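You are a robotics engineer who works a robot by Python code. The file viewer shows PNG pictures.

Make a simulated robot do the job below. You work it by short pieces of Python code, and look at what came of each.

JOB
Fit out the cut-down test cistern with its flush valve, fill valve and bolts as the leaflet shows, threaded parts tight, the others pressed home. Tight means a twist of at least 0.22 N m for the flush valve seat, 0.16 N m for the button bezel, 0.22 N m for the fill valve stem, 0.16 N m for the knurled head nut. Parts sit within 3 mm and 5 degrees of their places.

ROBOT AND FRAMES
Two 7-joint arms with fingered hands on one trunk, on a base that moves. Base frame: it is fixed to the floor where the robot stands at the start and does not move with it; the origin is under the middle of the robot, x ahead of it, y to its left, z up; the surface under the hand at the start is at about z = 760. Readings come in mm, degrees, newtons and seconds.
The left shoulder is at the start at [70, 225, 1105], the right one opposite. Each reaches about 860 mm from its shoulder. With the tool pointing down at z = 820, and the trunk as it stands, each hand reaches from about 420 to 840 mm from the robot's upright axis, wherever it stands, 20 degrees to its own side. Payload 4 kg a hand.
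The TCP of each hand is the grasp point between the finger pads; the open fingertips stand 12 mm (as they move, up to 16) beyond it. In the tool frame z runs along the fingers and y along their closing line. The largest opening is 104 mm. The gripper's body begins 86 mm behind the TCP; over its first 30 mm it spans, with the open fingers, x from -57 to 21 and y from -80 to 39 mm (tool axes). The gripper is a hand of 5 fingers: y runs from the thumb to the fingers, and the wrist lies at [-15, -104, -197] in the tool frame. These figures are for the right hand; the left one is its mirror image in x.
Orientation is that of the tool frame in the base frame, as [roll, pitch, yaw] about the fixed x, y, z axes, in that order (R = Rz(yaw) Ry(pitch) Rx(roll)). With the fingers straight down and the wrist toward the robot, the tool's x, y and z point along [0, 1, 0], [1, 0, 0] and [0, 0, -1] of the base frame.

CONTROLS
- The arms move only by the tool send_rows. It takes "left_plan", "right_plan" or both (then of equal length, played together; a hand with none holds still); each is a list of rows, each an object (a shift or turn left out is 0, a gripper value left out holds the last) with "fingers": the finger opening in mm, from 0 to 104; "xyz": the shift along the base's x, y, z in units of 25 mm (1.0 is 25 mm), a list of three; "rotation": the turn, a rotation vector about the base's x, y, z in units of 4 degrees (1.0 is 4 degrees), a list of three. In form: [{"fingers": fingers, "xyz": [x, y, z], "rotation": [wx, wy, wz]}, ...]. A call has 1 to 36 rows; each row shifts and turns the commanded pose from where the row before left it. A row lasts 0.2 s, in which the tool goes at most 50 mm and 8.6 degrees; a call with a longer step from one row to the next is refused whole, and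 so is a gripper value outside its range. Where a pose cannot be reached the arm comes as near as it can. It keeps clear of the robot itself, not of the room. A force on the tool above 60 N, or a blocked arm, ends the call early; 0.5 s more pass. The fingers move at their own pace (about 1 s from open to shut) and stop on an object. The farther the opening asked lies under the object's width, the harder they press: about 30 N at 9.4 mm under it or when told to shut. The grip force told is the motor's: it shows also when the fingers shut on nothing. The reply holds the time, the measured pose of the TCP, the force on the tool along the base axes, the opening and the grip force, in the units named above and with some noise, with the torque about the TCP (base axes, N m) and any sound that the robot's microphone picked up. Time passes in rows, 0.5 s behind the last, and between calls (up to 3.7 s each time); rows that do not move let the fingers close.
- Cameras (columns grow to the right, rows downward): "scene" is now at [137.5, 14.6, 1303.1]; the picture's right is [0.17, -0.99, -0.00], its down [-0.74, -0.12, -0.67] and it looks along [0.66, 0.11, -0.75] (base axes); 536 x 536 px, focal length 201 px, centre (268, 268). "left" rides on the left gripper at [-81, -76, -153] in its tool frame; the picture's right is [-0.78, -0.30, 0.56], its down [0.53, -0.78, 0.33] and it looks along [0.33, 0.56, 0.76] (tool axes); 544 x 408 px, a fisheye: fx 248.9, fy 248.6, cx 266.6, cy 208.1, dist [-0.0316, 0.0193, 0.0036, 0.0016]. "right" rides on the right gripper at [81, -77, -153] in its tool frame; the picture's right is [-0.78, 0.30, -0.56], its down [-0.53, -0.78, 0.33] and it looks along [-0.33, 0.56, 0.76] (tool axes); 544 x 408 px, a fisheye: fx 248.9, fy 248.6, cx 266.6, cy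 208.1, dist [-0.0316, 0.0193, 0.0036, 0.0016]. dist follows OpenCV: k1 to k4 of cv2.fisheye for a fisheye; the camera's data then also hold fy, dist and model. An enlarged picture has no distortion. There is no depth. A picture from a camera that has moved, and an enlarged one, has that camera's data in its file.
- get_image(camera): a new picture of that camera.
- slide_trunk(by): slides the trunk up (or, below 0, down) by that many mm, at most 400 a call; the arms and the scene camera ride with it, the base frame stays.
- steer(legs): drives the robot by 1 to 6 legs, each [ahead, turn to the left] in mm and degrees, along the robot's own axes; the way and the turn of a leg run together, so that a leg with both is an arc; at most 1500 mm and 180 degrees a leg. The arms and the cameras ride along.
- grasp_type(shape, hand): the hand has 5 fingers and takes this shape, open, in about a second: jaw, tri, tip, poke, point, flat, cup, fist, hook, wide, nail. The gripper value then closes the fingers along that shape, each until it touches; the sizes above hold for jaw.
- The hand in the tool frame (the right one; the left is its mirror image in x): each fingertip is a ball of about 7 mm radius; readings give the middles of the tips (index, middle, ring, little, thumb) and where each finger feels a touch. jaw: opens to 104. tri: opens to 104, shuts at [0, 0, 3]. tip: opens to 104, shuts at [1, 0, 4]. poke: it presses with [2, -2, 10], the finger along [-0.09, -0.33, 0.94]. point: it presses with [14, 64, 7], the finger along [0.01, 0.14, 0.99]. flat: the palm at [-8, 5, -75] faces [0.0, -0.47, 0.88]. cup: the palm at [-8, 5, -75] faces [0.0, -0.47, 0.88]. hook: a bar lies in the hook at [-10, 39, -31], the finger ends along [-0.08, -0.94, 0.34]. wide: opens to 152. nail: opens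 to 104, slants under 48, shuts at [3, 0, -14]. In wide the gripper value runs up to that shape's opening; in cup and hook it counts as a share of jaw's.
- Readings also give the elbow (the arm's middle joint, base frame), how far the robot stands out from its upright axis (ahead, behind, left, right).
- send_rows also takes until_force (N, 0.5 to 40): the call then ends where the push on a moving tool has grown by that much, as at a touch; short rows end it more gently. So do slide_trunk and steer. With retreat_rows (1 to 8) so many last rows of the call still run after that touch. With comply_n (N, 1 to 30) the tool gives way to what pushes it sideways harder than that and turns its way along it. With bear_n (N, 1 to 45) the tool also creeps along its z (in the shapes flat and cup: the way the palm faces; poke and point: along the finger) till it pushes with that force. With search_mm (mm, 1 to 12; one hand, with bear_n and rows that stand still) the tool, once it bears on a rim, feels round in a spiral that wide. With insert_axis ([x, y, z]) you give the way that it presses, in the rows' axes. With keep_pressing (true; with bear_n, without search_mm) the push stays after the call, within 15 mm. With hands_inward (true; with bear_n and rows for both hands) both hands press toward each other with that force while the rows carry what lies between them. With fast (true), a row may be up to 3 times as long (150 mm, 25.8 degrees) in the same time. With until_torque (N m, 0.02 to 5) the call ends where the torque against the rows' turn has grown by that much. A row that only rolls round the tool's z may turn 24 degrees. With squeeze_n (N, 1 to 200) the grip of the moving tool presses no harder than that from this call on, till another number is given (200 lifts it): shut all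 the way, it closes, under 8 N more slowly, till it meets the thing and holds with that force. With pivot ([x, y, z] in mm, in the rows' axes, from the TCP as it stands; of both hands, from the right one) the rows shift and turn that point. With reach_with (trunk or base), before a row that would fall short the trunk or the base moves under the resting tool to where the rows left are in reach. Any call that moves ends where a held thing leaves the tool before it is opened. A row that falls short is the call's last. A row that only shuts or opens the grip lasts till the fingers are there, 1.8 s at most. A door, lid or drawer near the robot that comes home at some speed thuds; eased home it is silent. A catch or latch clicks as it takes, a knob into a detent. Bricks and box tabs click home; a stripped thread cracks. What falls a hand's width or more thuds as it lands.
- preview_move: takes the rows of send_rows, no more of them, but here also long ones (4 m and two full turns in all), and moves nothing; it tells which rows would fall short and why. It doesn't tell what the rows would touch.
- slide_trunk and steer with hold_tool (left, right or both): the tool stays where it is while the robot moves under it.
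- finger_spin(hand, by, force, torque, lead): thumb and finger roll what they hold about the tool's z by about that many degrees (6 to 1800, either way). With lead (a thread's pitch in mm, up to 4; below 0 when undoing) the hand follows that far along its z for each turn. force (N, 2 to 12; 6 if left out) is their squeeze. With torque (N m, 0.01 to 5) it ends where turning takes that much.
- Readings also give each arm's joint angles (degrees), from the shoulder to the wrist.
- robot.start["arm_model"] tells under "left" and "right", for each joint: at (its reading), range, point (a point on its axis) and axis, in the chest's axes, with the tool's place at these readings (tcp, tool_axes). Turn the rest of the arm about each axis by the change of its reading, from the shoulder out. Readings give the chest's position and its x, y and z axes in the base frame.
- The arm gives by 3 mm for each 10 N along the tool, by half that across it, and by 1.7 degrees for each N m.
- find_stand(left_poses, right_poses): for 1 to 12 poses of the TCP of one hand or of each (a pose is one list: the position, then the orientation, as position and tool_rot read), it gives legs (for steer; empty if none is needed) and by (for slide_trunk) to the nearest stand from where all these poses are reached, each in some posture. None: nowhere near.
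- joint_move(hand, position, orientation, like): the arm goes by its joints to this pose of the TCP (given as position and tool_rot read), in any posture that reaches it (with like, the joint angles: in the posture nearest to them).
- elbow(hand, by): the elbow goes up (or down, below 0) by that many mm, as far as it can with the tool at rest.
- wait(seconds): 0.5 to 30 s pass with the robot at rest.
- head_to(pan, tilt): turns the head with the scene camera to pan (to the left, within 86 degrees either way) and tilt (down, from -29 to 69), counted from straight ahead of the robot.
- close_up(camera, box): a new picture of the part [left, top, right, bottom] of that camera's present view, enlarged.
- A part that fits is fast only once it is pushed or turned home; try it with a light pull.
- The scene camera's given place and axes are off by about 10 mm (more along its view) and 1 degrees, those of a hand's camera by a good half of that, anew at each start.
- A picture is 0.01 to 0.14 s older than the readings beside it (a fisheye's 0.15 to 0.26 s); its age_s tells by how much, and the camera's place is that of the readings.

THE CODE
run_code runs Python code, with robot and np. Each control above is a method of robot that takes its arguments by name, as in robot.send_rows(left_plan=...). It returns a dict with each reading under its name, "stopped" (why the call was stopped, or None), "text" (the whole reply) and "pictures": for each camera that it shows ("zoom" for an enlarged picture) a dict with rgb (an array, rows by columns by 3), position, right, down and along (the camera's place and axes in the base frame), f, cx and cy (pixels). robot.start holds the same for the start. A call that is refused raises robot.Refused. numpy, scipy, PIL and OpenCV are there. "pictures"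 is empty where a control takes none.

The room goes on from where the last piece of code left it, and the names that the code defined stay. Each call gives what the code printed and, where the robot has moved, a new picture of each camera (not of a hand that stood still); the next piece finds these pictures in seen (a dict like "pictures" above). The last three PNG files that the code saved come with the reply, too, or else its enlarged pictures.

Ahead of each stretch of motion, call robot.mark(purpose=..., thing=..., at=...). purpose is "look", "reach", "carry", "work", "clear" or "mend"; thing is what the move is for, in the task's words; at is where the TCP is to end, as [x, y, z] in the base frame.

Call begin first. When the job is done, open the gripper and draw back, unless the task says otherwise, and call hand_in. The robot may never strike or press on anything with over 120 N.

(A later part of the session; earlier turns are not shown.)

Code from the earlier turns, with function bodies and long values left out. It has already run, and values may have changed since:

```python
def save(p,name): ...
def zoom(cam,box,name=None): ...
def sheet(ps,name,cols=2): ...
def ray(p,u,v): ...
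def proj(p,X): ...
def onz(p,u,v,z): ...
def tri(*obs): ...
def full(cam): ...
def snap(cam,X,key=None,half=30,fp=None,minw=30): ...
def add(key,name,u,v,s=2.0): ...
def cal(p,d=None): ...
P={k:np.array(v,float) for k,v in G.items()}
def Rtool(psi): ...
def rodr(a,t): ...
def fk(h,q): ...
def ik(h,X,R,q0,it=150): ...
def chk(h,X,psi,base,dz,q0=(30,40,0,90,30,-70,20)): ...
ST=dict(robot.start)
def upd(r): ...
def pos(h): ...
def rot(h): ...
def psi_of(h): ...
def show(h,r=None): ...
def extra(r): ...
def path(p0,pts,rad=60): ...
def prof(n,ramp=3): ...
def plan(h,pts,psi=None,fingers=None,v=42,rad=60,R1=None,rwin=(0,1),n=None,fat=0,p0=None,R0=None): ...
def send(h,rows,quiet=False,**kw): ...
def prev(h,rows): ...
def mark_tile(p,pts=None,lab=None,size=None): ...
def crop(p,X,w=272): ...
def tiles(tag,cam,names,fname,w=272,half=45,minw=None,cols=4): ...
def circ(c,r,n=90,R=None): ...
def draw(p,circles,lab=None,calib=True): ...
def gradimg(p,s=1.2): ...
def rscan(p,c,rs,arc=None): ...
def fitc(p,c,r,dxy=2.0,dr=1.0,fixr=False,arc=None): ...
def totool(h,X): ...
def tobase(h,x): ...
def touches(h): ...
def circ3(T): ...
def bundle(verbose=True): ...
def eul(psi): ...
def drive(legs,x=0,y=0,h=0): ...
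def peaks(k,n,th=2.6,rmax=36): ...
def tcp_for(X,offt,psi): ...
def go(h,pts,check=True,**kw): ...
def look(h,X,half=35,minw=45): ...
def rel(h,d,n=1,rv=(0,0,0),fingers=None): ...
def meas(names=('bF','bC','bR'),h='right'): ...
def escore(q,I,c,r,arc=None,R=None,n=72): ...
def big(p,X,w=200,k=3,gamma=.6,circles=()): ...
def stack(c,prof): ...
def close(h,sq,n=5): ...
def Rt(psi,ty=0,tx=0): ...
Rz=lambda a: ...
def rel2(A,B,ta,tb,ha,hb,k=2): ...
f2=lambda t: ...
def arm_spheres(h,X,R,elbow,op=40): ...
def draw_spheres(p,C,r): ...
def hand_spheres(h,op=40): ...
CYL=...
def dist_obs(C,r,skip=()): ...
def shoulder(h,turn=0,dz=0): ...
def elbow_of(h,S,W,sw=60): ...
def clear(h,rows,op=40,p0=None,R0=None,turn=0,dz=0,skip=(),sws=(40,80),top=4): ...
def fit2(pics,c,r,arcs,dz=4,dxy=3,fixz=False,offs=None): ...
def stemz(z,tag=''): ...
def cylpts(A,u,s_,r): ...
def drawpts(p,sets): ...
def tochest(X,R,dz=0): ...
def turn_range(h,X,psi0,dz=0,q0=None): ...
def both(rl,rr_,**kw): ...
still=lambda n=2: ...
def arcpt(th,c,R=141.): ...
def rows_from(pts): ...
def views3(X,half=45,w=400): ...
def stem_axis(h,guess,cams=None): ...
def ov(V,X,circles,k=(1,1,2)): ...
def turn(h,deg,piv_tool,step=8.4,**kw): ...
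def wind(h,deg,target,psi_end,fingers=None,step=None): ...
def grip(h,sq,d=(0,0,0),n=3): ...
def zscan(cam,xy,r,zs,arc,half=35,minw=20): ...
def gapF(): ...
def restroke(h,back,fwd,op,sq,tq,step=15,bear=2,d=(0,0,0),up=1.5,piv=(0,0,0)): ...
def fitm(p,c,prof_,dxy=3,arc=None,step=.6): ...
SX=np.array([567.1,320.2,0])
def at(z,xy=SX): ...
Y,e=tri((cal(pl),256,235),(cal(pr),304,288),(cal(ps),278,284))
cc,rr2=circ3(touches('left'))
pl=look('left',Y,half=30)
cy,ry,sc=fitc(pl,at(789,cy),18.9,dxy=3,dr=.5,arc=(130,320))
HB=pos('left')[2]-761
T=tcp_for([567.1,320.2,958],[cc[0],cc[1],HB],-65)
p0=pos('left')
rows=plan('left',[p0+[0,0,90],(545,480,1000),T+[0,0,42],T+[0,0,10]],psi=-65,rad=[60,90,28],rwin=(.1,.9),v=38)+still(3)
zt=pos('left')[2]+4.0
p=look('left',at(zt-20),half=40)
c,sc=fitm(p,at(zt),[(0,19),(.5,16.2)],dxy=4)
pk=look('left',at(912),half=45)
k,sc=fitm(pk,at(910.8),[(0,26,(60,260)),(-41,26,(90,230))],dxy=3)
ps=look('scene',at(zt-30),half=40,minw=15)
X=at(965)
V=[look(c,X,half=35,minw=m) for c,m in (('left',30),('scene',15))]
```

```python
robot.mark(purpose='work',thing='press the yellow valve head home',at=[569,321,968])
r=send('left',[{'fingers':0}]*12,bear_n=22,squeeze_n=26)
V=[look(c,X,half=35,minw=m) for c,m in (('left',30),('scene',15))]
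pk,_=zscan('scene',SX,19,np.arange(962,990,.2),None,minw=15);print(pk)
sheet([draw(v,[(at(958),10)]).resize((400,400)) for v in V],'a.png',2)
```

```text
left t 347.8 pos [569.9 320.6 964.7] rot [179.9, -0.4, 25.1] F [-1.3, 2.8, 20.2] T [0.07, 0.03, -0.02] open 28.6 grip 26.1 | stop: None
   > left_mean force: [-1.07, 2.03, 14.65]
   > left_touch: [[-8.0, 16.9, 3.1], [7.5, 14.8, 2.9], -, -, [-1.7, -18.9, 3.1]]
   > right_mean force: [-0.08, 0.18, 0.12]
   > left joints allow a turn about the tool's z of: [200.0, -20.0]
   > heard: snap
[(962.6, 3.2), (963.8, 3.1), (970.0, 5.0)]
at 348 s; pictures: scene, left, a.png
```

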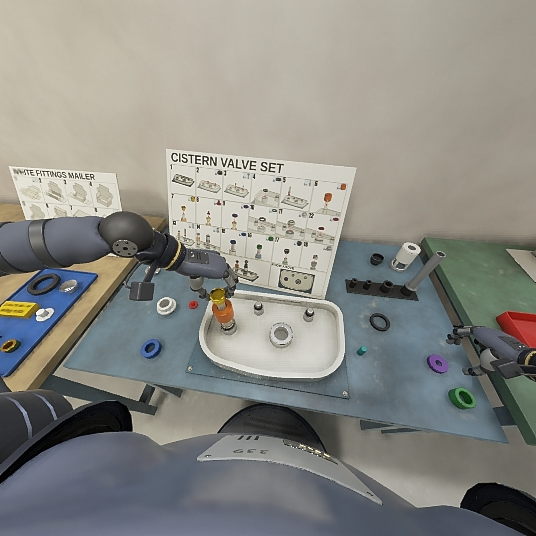

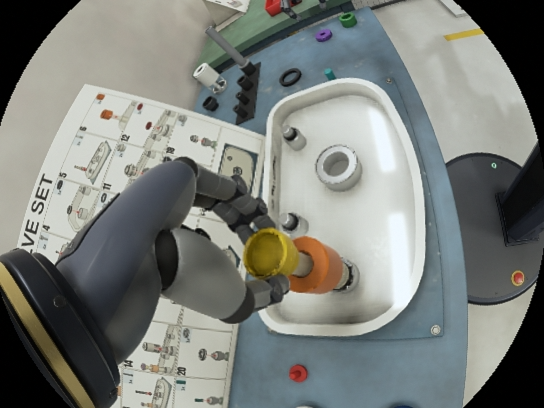

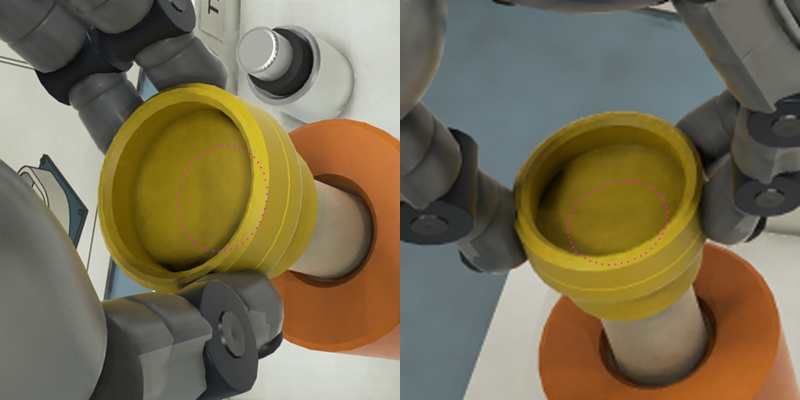

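```python
r=send('left',rel('left',[0,0,13],4)+still(3))
```

```text
left t 349.3 pos [572.2 321.1 967.8] rot [-179.8, 0.0, 24.9] F [-0.3, -0.9, -1.3] T [-0.03, 0.0, -0.01] open 27.2 grip 25.6 | stop: None
   > left_mean force: [-0.25, -1.92, -0.93]
   > left_touch: [[-8.8, 18.0, 4.5], [7.7, 16.4, 3.8], -, -, [-1.3, -19.2, 3.4]]
   > right_mean force: [0.16, 0.08, 0.04]
   > left joints allow a turn about the tool's z of: [200.0, -20.0]
at 349 s; pictures: scene
```

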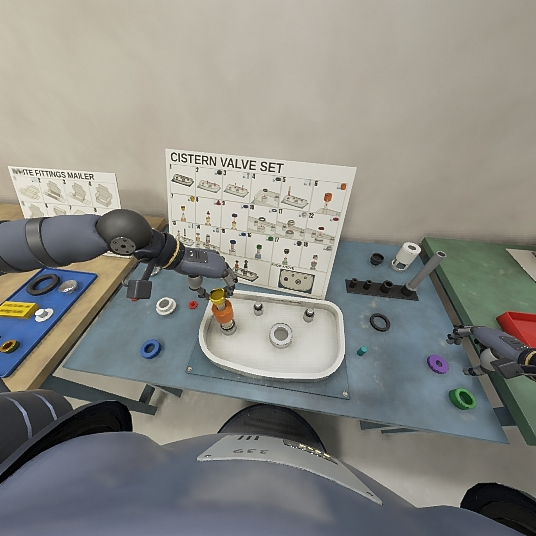

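```python
r=send('left',rel('left',[0,0,2.5],1)+still(3))
pk,_=zscan('scene',SX,19,np.arange(962,990,.2),None,minw=15);print(pk)
```

```text
left t 350.2 pos [572.2 321.3 968.3] rot [-179.8, 0.0, 25.0] F [-1.0, -1.2, -5.1] T [-0.05, 0.0, -0.03] open 27.0 grip 25.4 | stop: None
   > left_mean force: [0.76, -2.38, -4.64]
   > left_touch: [[-8.5, 18.1, 4.0], [6.6, 16.8, 3.7], -, -, [-2.3, -18.0, 3.0]]
   > right_mean force: [-0.11, 0.21, 0.07]
   > left joints allow a turn about the tool's z of: [200.0, -20.0]
[(962.6, 3.2), (963.8, 3.0), (970.0, 4.7)]
at 350 s; pictures: scene, 870_zoom.png
```

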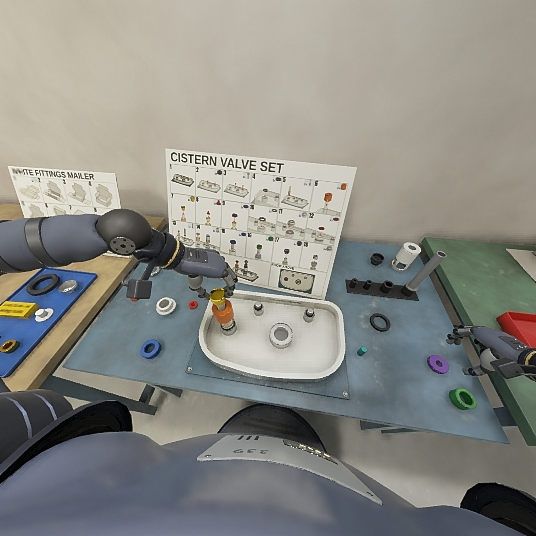

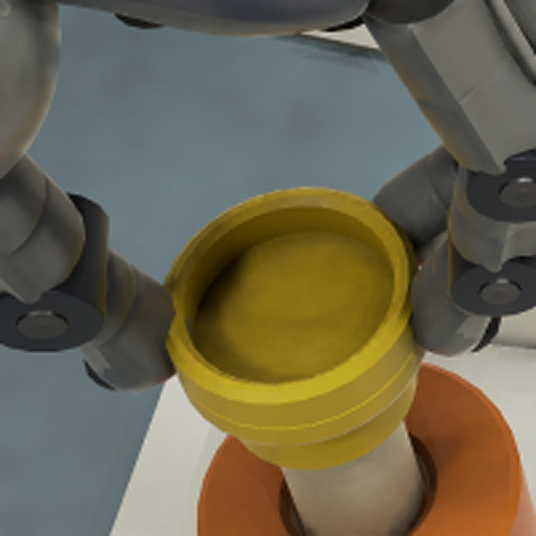

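```python
CYL.pop('yellow');CYL['head']=(567.1,320.2,19.5,971)
robot.mark(purpose='clear',thing='yellow valve head',at=[570,321,1000])
r=send('left',rel('left',[0,0,-2.5],1)+[{'fingers':44}]+rel('left',[0,0,34],2),quiet=True)
DP=np.array([637.3,471.2,783.])
robot.mark(purpose='reach',thing='red diaphragm',at=[637,471,782])
rows=plan('left',[(610,410,1005),DP+[0,0,100],DP+[0,0,28]],psi=-45,fingers=30,fat=.3,rad=[60,50],v=34)+still(3);clear('left',rows,op=44)
if robot.preview_move(left_plan=rows)['text'].startswith('every'):
    r=send('left',rows);print(ST['left_joint angles'])
    pl=look('left',DP-[0,0,10],half=25);cd,rd,sc=fitc(pl,at(765,DP),14.5,dxy=3,dr=1.5);print(cd,rd,sc,totool('left',cd))
    ps=look('scene',DP-[0,0,10],half=25,minw=15)
    pf=[(765,rd),(761,rd),(765,6),(783,5)]
    sheet([draw(pl,stack(cd,pf)),draw(ps,stack(cd,pf))],'a.png',2)
```

```text
clearance (mm,row,sphere): [('white', (20, 11, 22)), ('head', (22, 2, 23)), ('stem', (36, 1, 23)), ('float', (80, 3, 23))] reach 276..390
left t 355.4 pos [638.5 470.4 809.6] rot [180.0, 0.1, 44.9] F [0.9, -0.1, -0.5] T [0.01, 0.02, 0.01] open 29.5 grip 0.1 | stop: None
   > left_mean force: [0.18, -0.39, -0.06]
   > right_mean force: [-0.28, 0.07, 0.15]
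   > left joints allow a turn about the tool's z of: [0.0, 0.0]
[84.6, 80.8, -116.3, 111.5, 90.4, -25.2, -20.4]
[639.57 472.33 765.  ] 14.823004439949724 5.700631777143101 [ 2.2  -0.62 44.6 ]
at 355 s; pictures: scene, left, a.png
```

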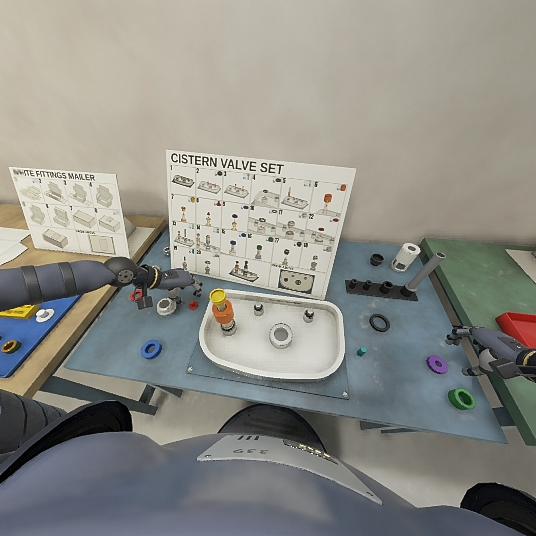

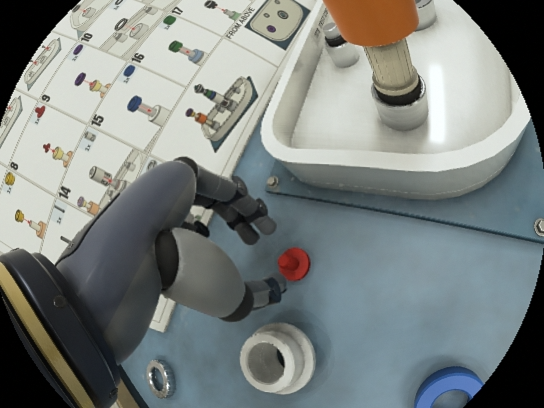

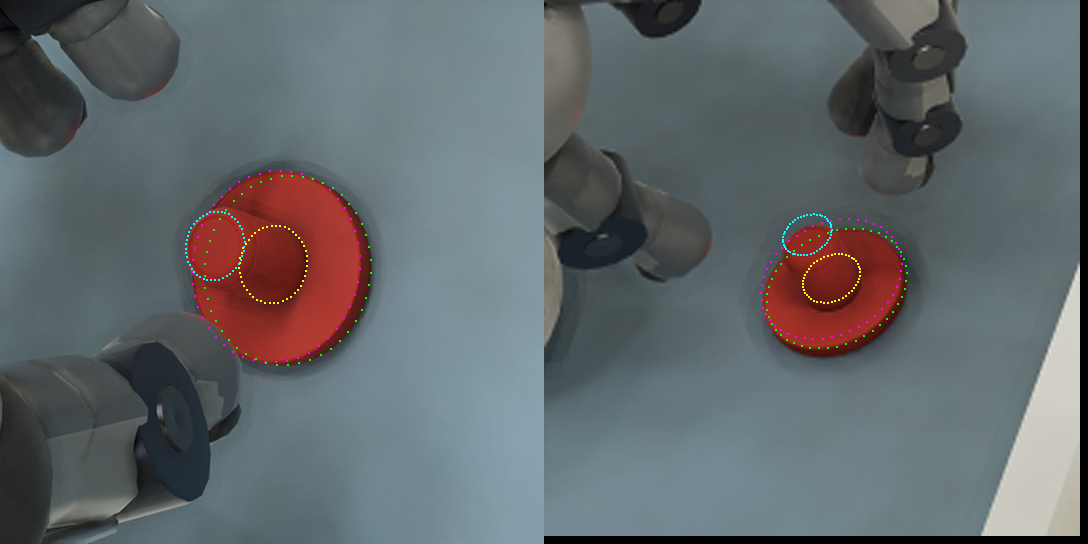

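```python
d=rot('left')@np.array([1.8,-2.4,0])
r=send('left',rel('left',[d[0],d[1],-12],1)+rel('left',[0,0,-15.5],2),quiet=True)
grip('left',10,n=5);print(pos('left'),ST['left_fingertips'])
pl=look('left',DP-[0,0,10],half=25);cd,rd,sc=fitc(pl,at(765,pos('left')),14.8,dxy=3,fixr=True,arc=(100,260));oft=totool('left',cd);print(cd,rd,sc,oft)
sheet([draw(pl,stack(cd,pf))],'a.png',1)
```

```text
grip 7.2 open 4.2 F [0.03, 0.0, 0.57] [[-6.3, 3.5, 4.0], [2.8, 2.4, 3.2], [0.4, -5.5, 2.8]]
[638.4 475.9 781.7] [[-9.8, 7.9, 4.0], [9.4, 4.4, 3.1], [25.0, -7.0, -62.6], [36.1, -7.8, -67.8], [1.2, -11.2, 2.2]]
[635.85 474.59 765.  ] 14.8 5.374673803654941 [-2.7  -0.87 16.7 ]
at 359 s; pictures: scene, left, a.png
```

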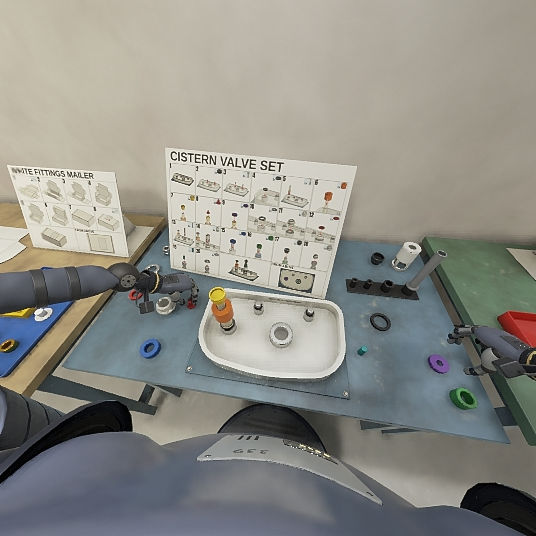

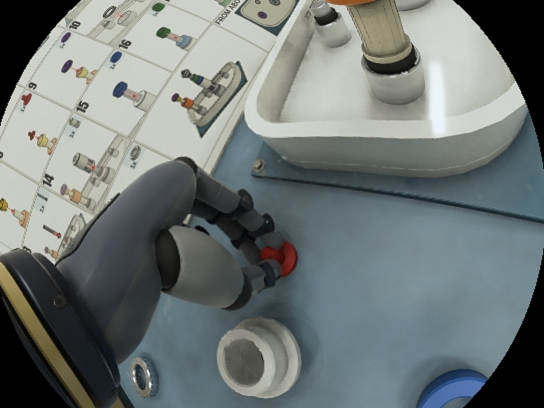

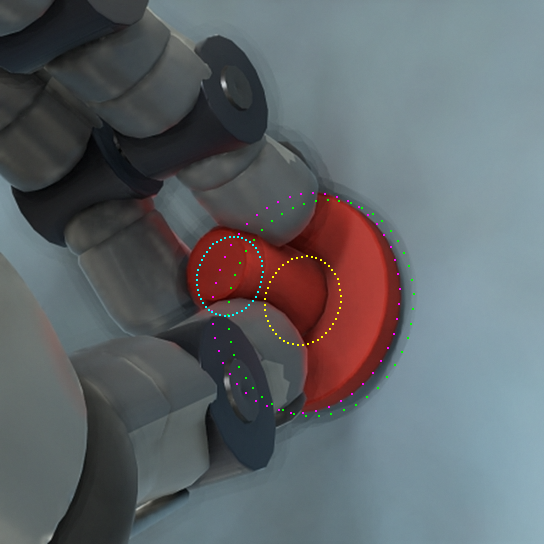

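```python
T=tcp_for(at(971),[-1.7,.2,20.7],-65)
robot.mark(purpose='carry',thing='red diaphragm',at=[float(T[0]),float(T[1]),983.0])
p0=pos('left')
rows=plan('left',[p0+[0,0,130],T+[15,40,50],T+[0,0,36],T+[0,0,9]],psi=-65,rad=[80,30,22],rwin=(.1,.9),v=34)+still(3);clear('left',rows,op=10)
if robot.preview_move(left_plan=rows)['text'].startswith('every'):
    r=send('left',rows);print(ST['left_joint angles'])
    zt=pos('left')[2]-16.7
    p=look('left',at(zt-5),half=30);c,rd,sc=fitc(p,tobase('left',[-1.7,.2,16.7]),14.8,dxy=2.5,fixr=True,arc=(80,200));print('disc',c-SX,sc,totool('left',c))
    k,sc=fitm(p,at(970.3),[(0,19,(90,230)),(-11,19,(110,210))],dxy=3);print('cup',k-SX,sc)
    ps=look('scene',at(zt-5),half=30,minw=15)
    sheet([draw(p,[(c,14.8),(c-[0,0,4],14.8),(k,19),(k,15.7)]),draw(ps,[(c,14.8),(c-[0,0,4],14.8),(at(970.3),19)])],'a.png',2)
```

```text
clearance (mm,row,sphere): [('white', (10, 0, 20)), ('head', (19, 16, 22)), ('stem', (32, 16, 22)), ('float', (78, 16, 22))] reach 274..405
left t 362.2 pos [ 567.1  320.8 1002. ] rot [180.0, -0.4, 24.8] F [0.1, 0.1, -0.1] T [0.0, -0.01, 0.0] open 2.0 grip 9.7 | stop: None
   > left_mean force: [-0.04, 0.13, -0.31]
   > left_touch: [[-6.9, 4.1, 4.7], [4.3, 1.2, 1.8], -, -, [-0.5, -4.7, 2.1]]
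   > right_mean force: [0.05, 0.09, 0.27]
   > left joints allow a turn about the tool's z of: [200.0, -20.0]
[104.7, 75.6, -98.9, 137.2, 98.2, -54.0, -3.5]
disc [ -2.99   1.33 985.29] 5.073475309432833 [-2.53 -1.91 16.69]
cup [  2.3    0.53 970.3 ] 4.06935133629669
at 362 s; pictures: scene, left, a.png
```

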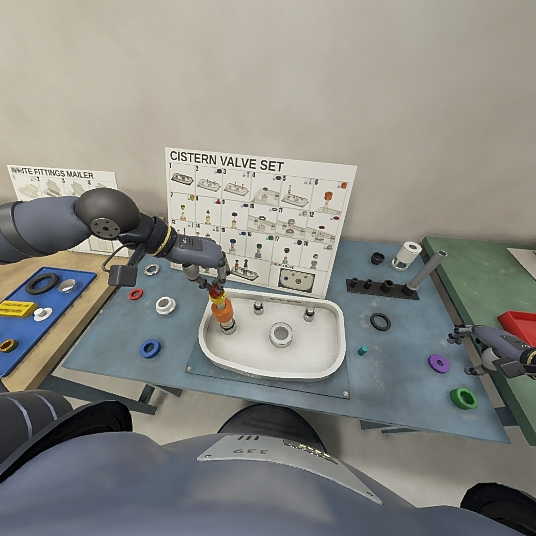

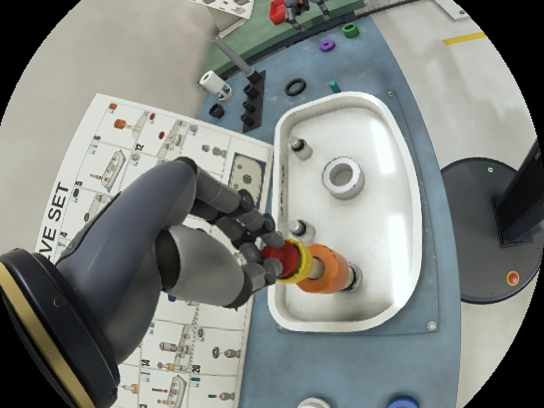

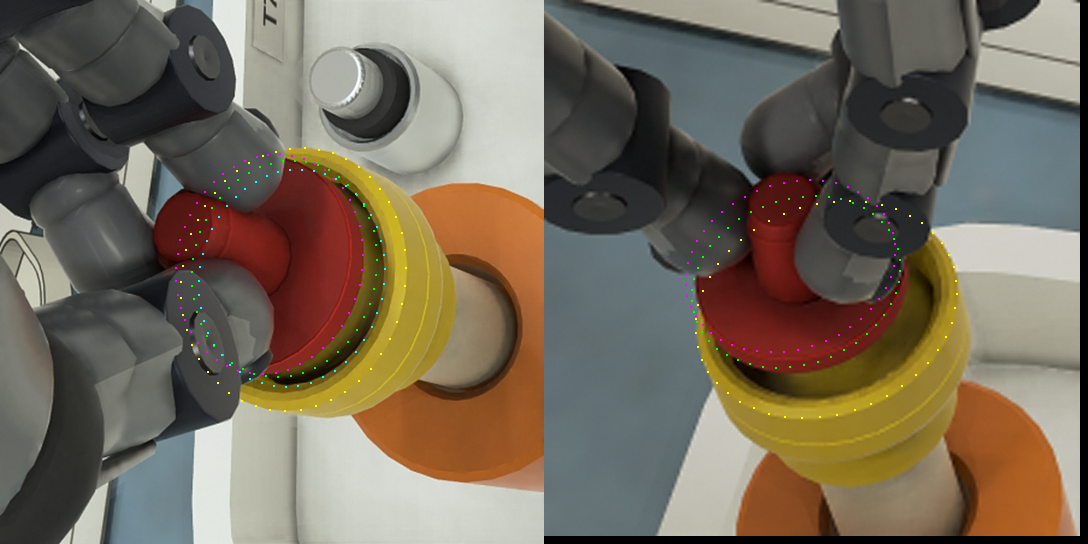

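```python
r=send('left',rel('left',[2.7,.1,-5],2)+rel('left',[0,0,-20],6),until_force=3)
X=at(970);V=[look(c,X,half=28,minw=m) for c,m in (('left',30),('scene',15))]
sheet([draw(v,[]) for v in V],'a.png',2)
```

```text
left t 364.1 pos [570.9 322.1 986.1] rot [180.0, -0.4, 24.8] F [-1.4, -0.7, 0.3] T [-0.02, 0.01, -0.01] open 3.6 grip 8.8 | stop: stopped in row 7 (left hand): the force on the tool changed by as much as was asked; the commanded pose now lies on the row's line, as far along as the tool got
   > left_touch: [[-6.3, 5.2, 4.6], [3.2, 2.8, 2.0], -, -, [-0.6, -4.6, 2.8]]
   > left joints allow a turn about the tool's z of: [200.0, -20.0]
   > stopped in row 7 (left hand): the force on the tool changed by as much as was asked; the commanded pose now lies on the row's line, as far along as the tool got
at 364 s; pictures: scene, left, a.png
```

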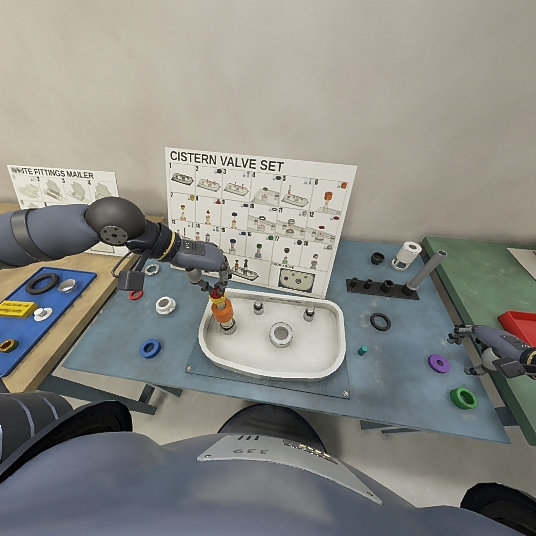

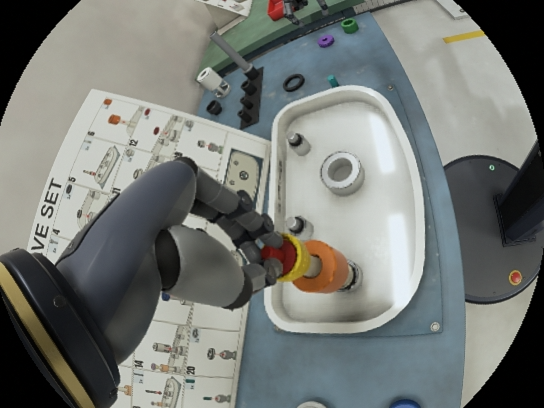

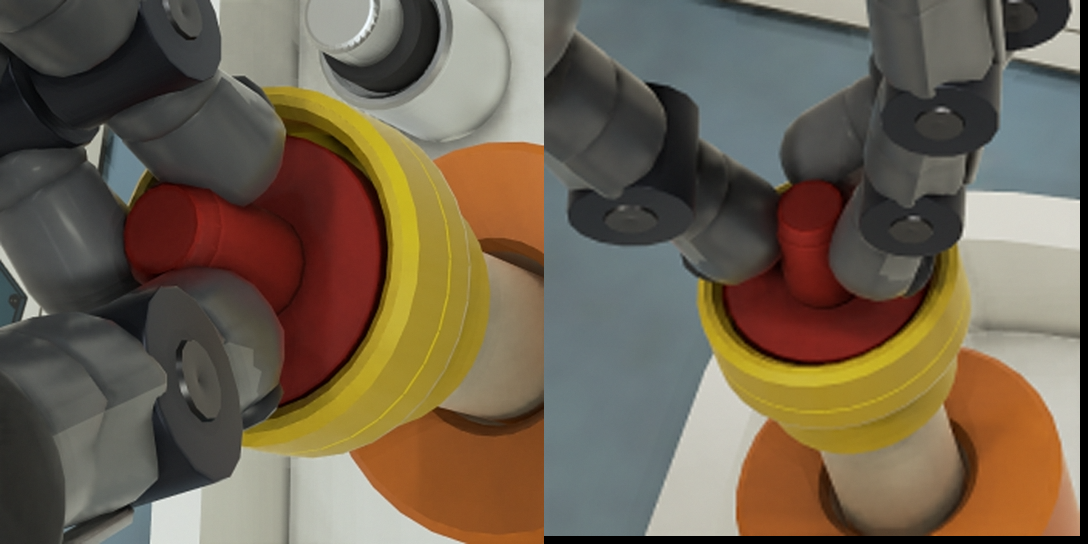

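```python
robot.mark(purpose='work',thing='press the red diaphragm home',at=[570,321,983])
r=send('left',still(7),bear_n=9)
V=[look(c,X,half=28,minw=m) for c,m in (('left',30),('scene',15))]
sheet([draw(v,[]) for v in V],'a.png',2)
```

```text
left t 365.7 pos [571.5 321.6 983.2] rot [179.6, -0.4, 24.9] F [0.4, 2.0, 8.1] T [0.03, 0.0, 0.0] open 3.6 grip 10.4 | stop: None
   > left_mean force: [0.02, 1.38, 7.2]
   > left_touch: [[-6.8, 4.4, 3.3], [3.5, 1.7, 2.0], -, -, [-1.3, -5.7, 1.8]]
   > right_mean force: [0.21, -0.03, 0.04]
   > left joints allow a turn about the tool's z of: [200.0, -20.0]
at 366 s; pictures: scene, a.png
```

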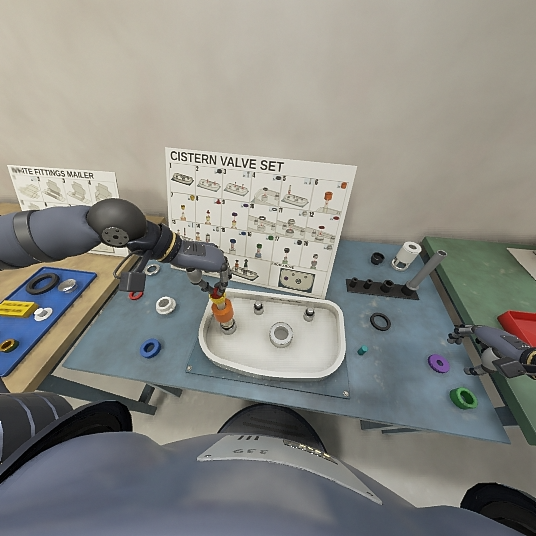

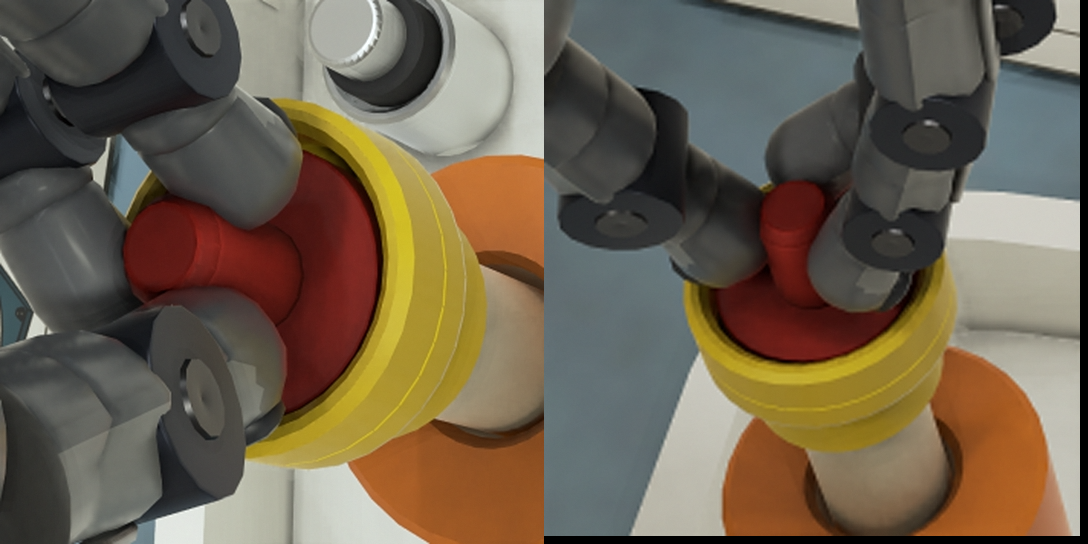

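```python
robot.mark(purpose='clear',thing='red diaphragm',at=[571,321,1015])
r=send('left',rel('left',[0,0,4.5],1)+[{'fingers':28}]+rel('left',[0,0,30],2)+still(2))
X=at(974);V=[look(c,X,half=28,minw=m) for c,m in (('left',30),('scene',15))]
k,sc=fitm(V[0],at(970.3),[(0,19),(.5,16.2),(-11,19,(110,210))],dxy=3);print(k-SX)
sheet([draw(V[0],[(k,19),(at(968.5,k),14.8),(at(986.5,k),5)]),draw(V[1],[(at(970.3),19),(at(968.5),14.8),(at(986.5),5)])],'a.png',2)
```

```text
left t 367.9 pos [ 568.7  321.3 1014.1] rot [179.9, -0.3, 24.9] F [0.4, 0.8, -0.6] T [0.02, 0.03, -0.01] open 30.5 grip 0.1 | stop: None
   > left_mean force: [-0.13, 0.38, -0.08]
   > right_mean force: [0.04, 0.19, 0.08]
   > left joints allow a turn about the tool's z of: [190.0, -20.0]
[  1.91  -0.38 970.3 ]
at 368 s; pictures: scene, left, a.png
```

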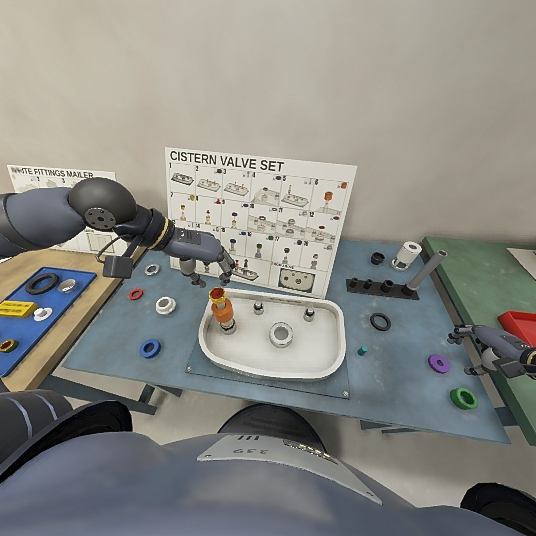

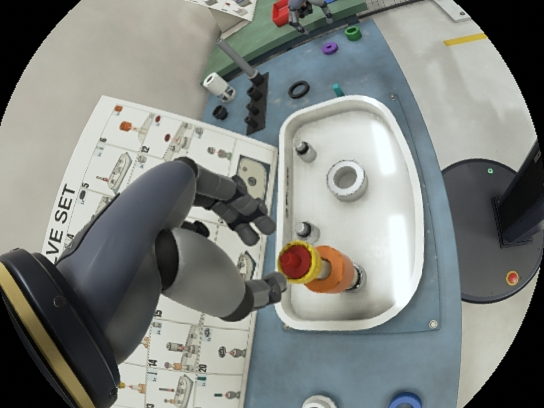

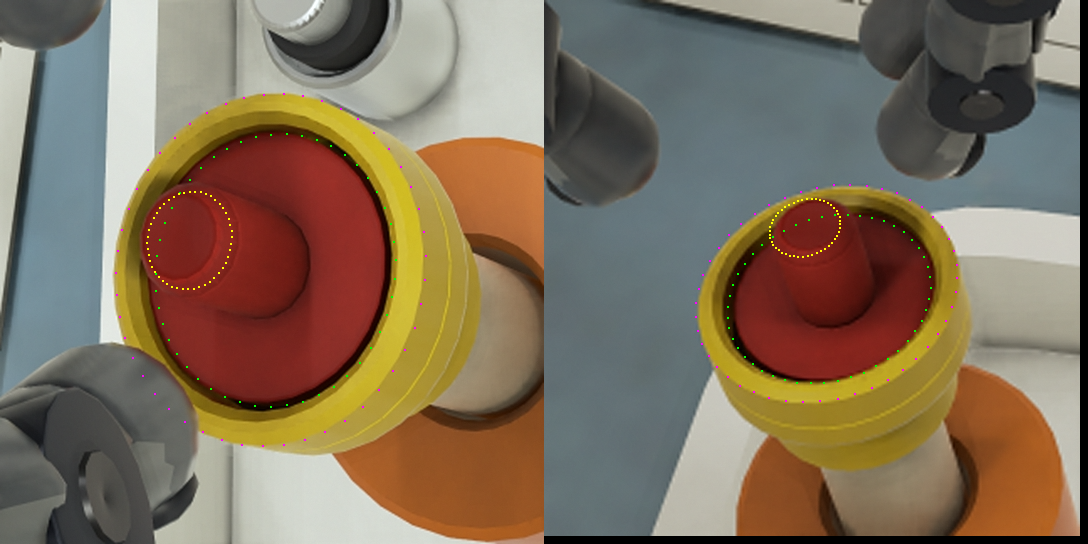

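```python
CYL['head']=(567.1,320.2,19.5,971);CYL['pin']=(567.1,320.2,7,987)
robot.mark(purpose='reach',thing='purple knurled head nut',at=[556.5,-283,773.5])
rl=plan('left',[(585,440,1015),(608,546,930),(608,546,875)],psi=-25,fingers=62,fat=.3,rad=[70,35],v=30);clear('left',rl,op=40)
rr_=plan('right',[(556,-283.3,798)],fingers=58,v=12)
r=both(rl+still(2),rr_)
if r:
    print(ST['right_joint angles'],ST['left_joint angles'])
    pr=look('right',P['purple'],half=35);cp,sc=fitm(pr,P['purple'],[(0,8.7),(-.8,23)],dxy=3);print(cp,sc,totool('right',cp))
    pl=look('left',P['white'],half=40)
    cw,rw,sc=fitc(pl,P['white'],16.2,dxy=3,dr=1);print(cw,rw,sc)
    sheet([draw(pr,stack(cp,[(774.2,8.7),(773.4,23),(761,23)])),draw(pl,stack(cw,[(803.6,rw),(803,25),(788,32),(783,32),(761,20)]))],'a.png',2)
```

```text
clearance (mm,row,sphere): [('pin', (17, 2, 23)), ('head', (32, 0, 23)), ('stem', (45, 1, 23)), ('white', (60, 12, 22))] reach 275..352
left t 371.1 pos [609.8 546.8 874.1] rot [-179.9, 0.2, 65.1] F [0.3, 0.6, 0.0] T [0.0, 0.0, -0.01] open 59.9 grip 0.0 | stop: None
right t 371.1 pos [ 555.3 -285.4  798.2] rot [-179.9, 0.0, 90.0] F [0.3, 0.4, 0.5] T [0.02, -0.01, 0.0] open 57.5 grip 0.0 | stop: None
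   > left_mean force: [0.42, 0.09, -0.55]
   > right_mean force: [-0.13, -0.13, 0.18]
   > left joints allow a turn about the tool's z of: [180.0, -150.0]
   > right joints allow a turn about the tool's z of: [130.0, -10.0]
[61.2, 99.7, -101.7, 123.4, 29.1, -26.7, 61.2] [92.7, 99.6, -110.9, 120.3, 82.4, -37.6, -3.1]
[ 557.96 -282.21  774.17] 3.728010151449295 [ 3.19  2.7  24.02]
[609.28 546.23 803.62] 15.99158953910516 8.207004840666356
at 371 s; pictures: scene, right, left, a.png
```

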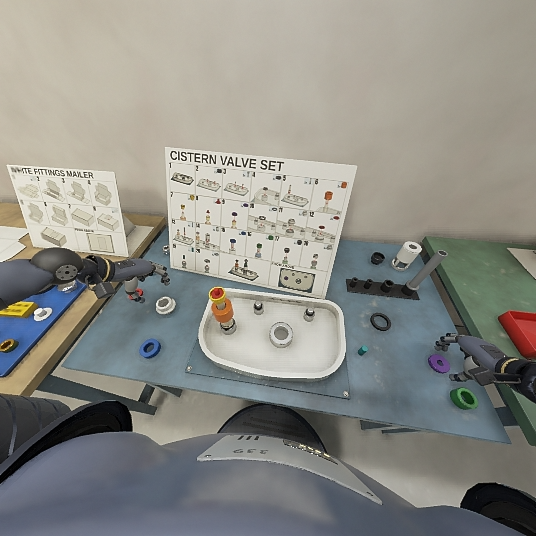

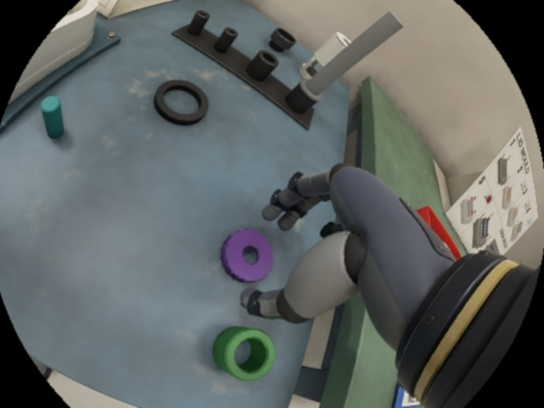

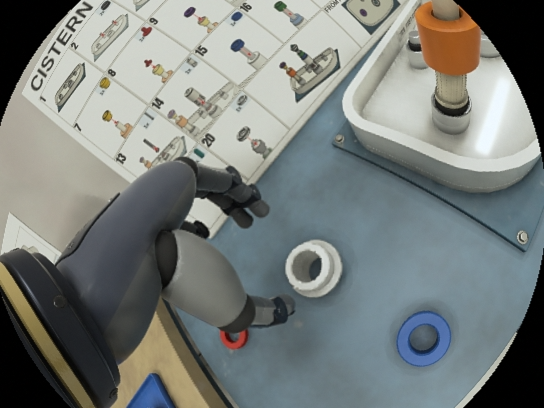

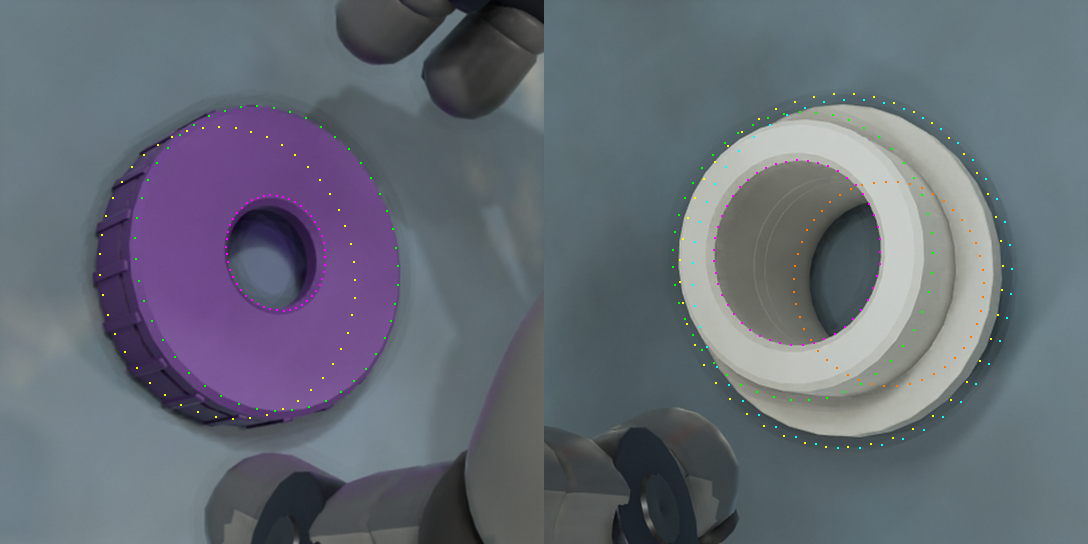

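```python
r=send('right',rel('right',[2.1,3.4,-13],2)+rel('right',[0,0,-15],4),until_force=2)
grip('right',14,n=4);cc,rr2=circ3(touches('right'));print(cc,rr2,pos('right'))
pr=look('right',P['purple'],half=35);cp,sc=fitm(pr,at(774.2,pos('right')),[(0,8.7),(-.8,23)],dxy=3);oft=totool('right',cp);print(cp,sc,oft)
HB=pos('right')[2]-760.7
for ps_ in (150,170):
    T=tcp_for(at(971),[oft[0],oft[1],HB],ps_)
    p0=pos('right')
    rows=plan('right',[p0+[10,0,90],(660,-60,980),T+[20,-90,60],T+[0,0,50],T+[0,0,24]],psi=ps_,rad=[60,120,50,22],rwin=(.1,.93),v=42)+still(3);print(len(rows));clear('right',rows,op=40);prev('right',rows)
sheet([draw(pr,stack(cp,[(774.2,8.7),(773.4,23),(761,23)]))],'a.png',1)
```

```text
right t 373.2 pos [ 558.4 -279.8  772.1] rot [180.0, 0.0, 90.0] F [-0.5, 0.4, 1.2] T [-0.02, -0.05, -0.02] open 57.7 grip 0.1 | stop: stopped in row 6 (right hand): the force on the tool changed by as much as was asked; the commanded pose now lies on the row's line, as far along as the tool got
   > right_touch: [-, [-13.4, 34.7, 11.6], -, -, -]
   > right joints allow a turn about the tool's z of: [130.0, -10.0]
   > stopped in row 6 (right hand): the force on the tool changed by as much as was asked; the commanded pose now lies on the row's line, as far along as the tool got
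   grip 13.8 open 40.3 F [-0.05, -0.13, 2.57] [[9.1, 21.6, 7.7], [-7.5, 20.3, 4.6], [1.7, -30.2, 7.1]]
[ 2.75 -3.92] 26.29977299036537 [ 556.6 -281.   770.2]
[ 554.82 -281.1   774.2 ] 3.516886686157431 [-0.09 -1.78 -4.  ]
30
clearance (mm,row,sphere): [('pin', (16, 26, 22)), ('green', (18, 0, 20)), ('head', (23, 26, 22)), ('stem', (38, 26, 22))] reach 313..538
preview: every row is in reach
right fingertips at the last pose, as now bent (base frame): [[540.0, 326.0, 1002.0], [547.0, 342.0, 1002.0], [584.0, 340.0, 1061.0], [590.0, 349.0, 1068.0], [593.0, 306.0, 1003.0]]
33
clearance (mm,row,sphere): [('pin', (16, 29, 22)), ('green', (18, 0, 20)), ('head', (23, 29, 22)), ('stem', (38, 29, 22))] reach 316..567
preview: every row is in reach
right fingertips at the last pose, as now bent (base frame): [[540.0, 317.0, 1002.0], [541.0, 334.0, 1002.0], [577.0, 345.0, 1061.0], [580.0, 356.0, 1068.0], [597.0, 316.0, 1003.0]]
at 374 s; pictures: scene, right, a.png
```

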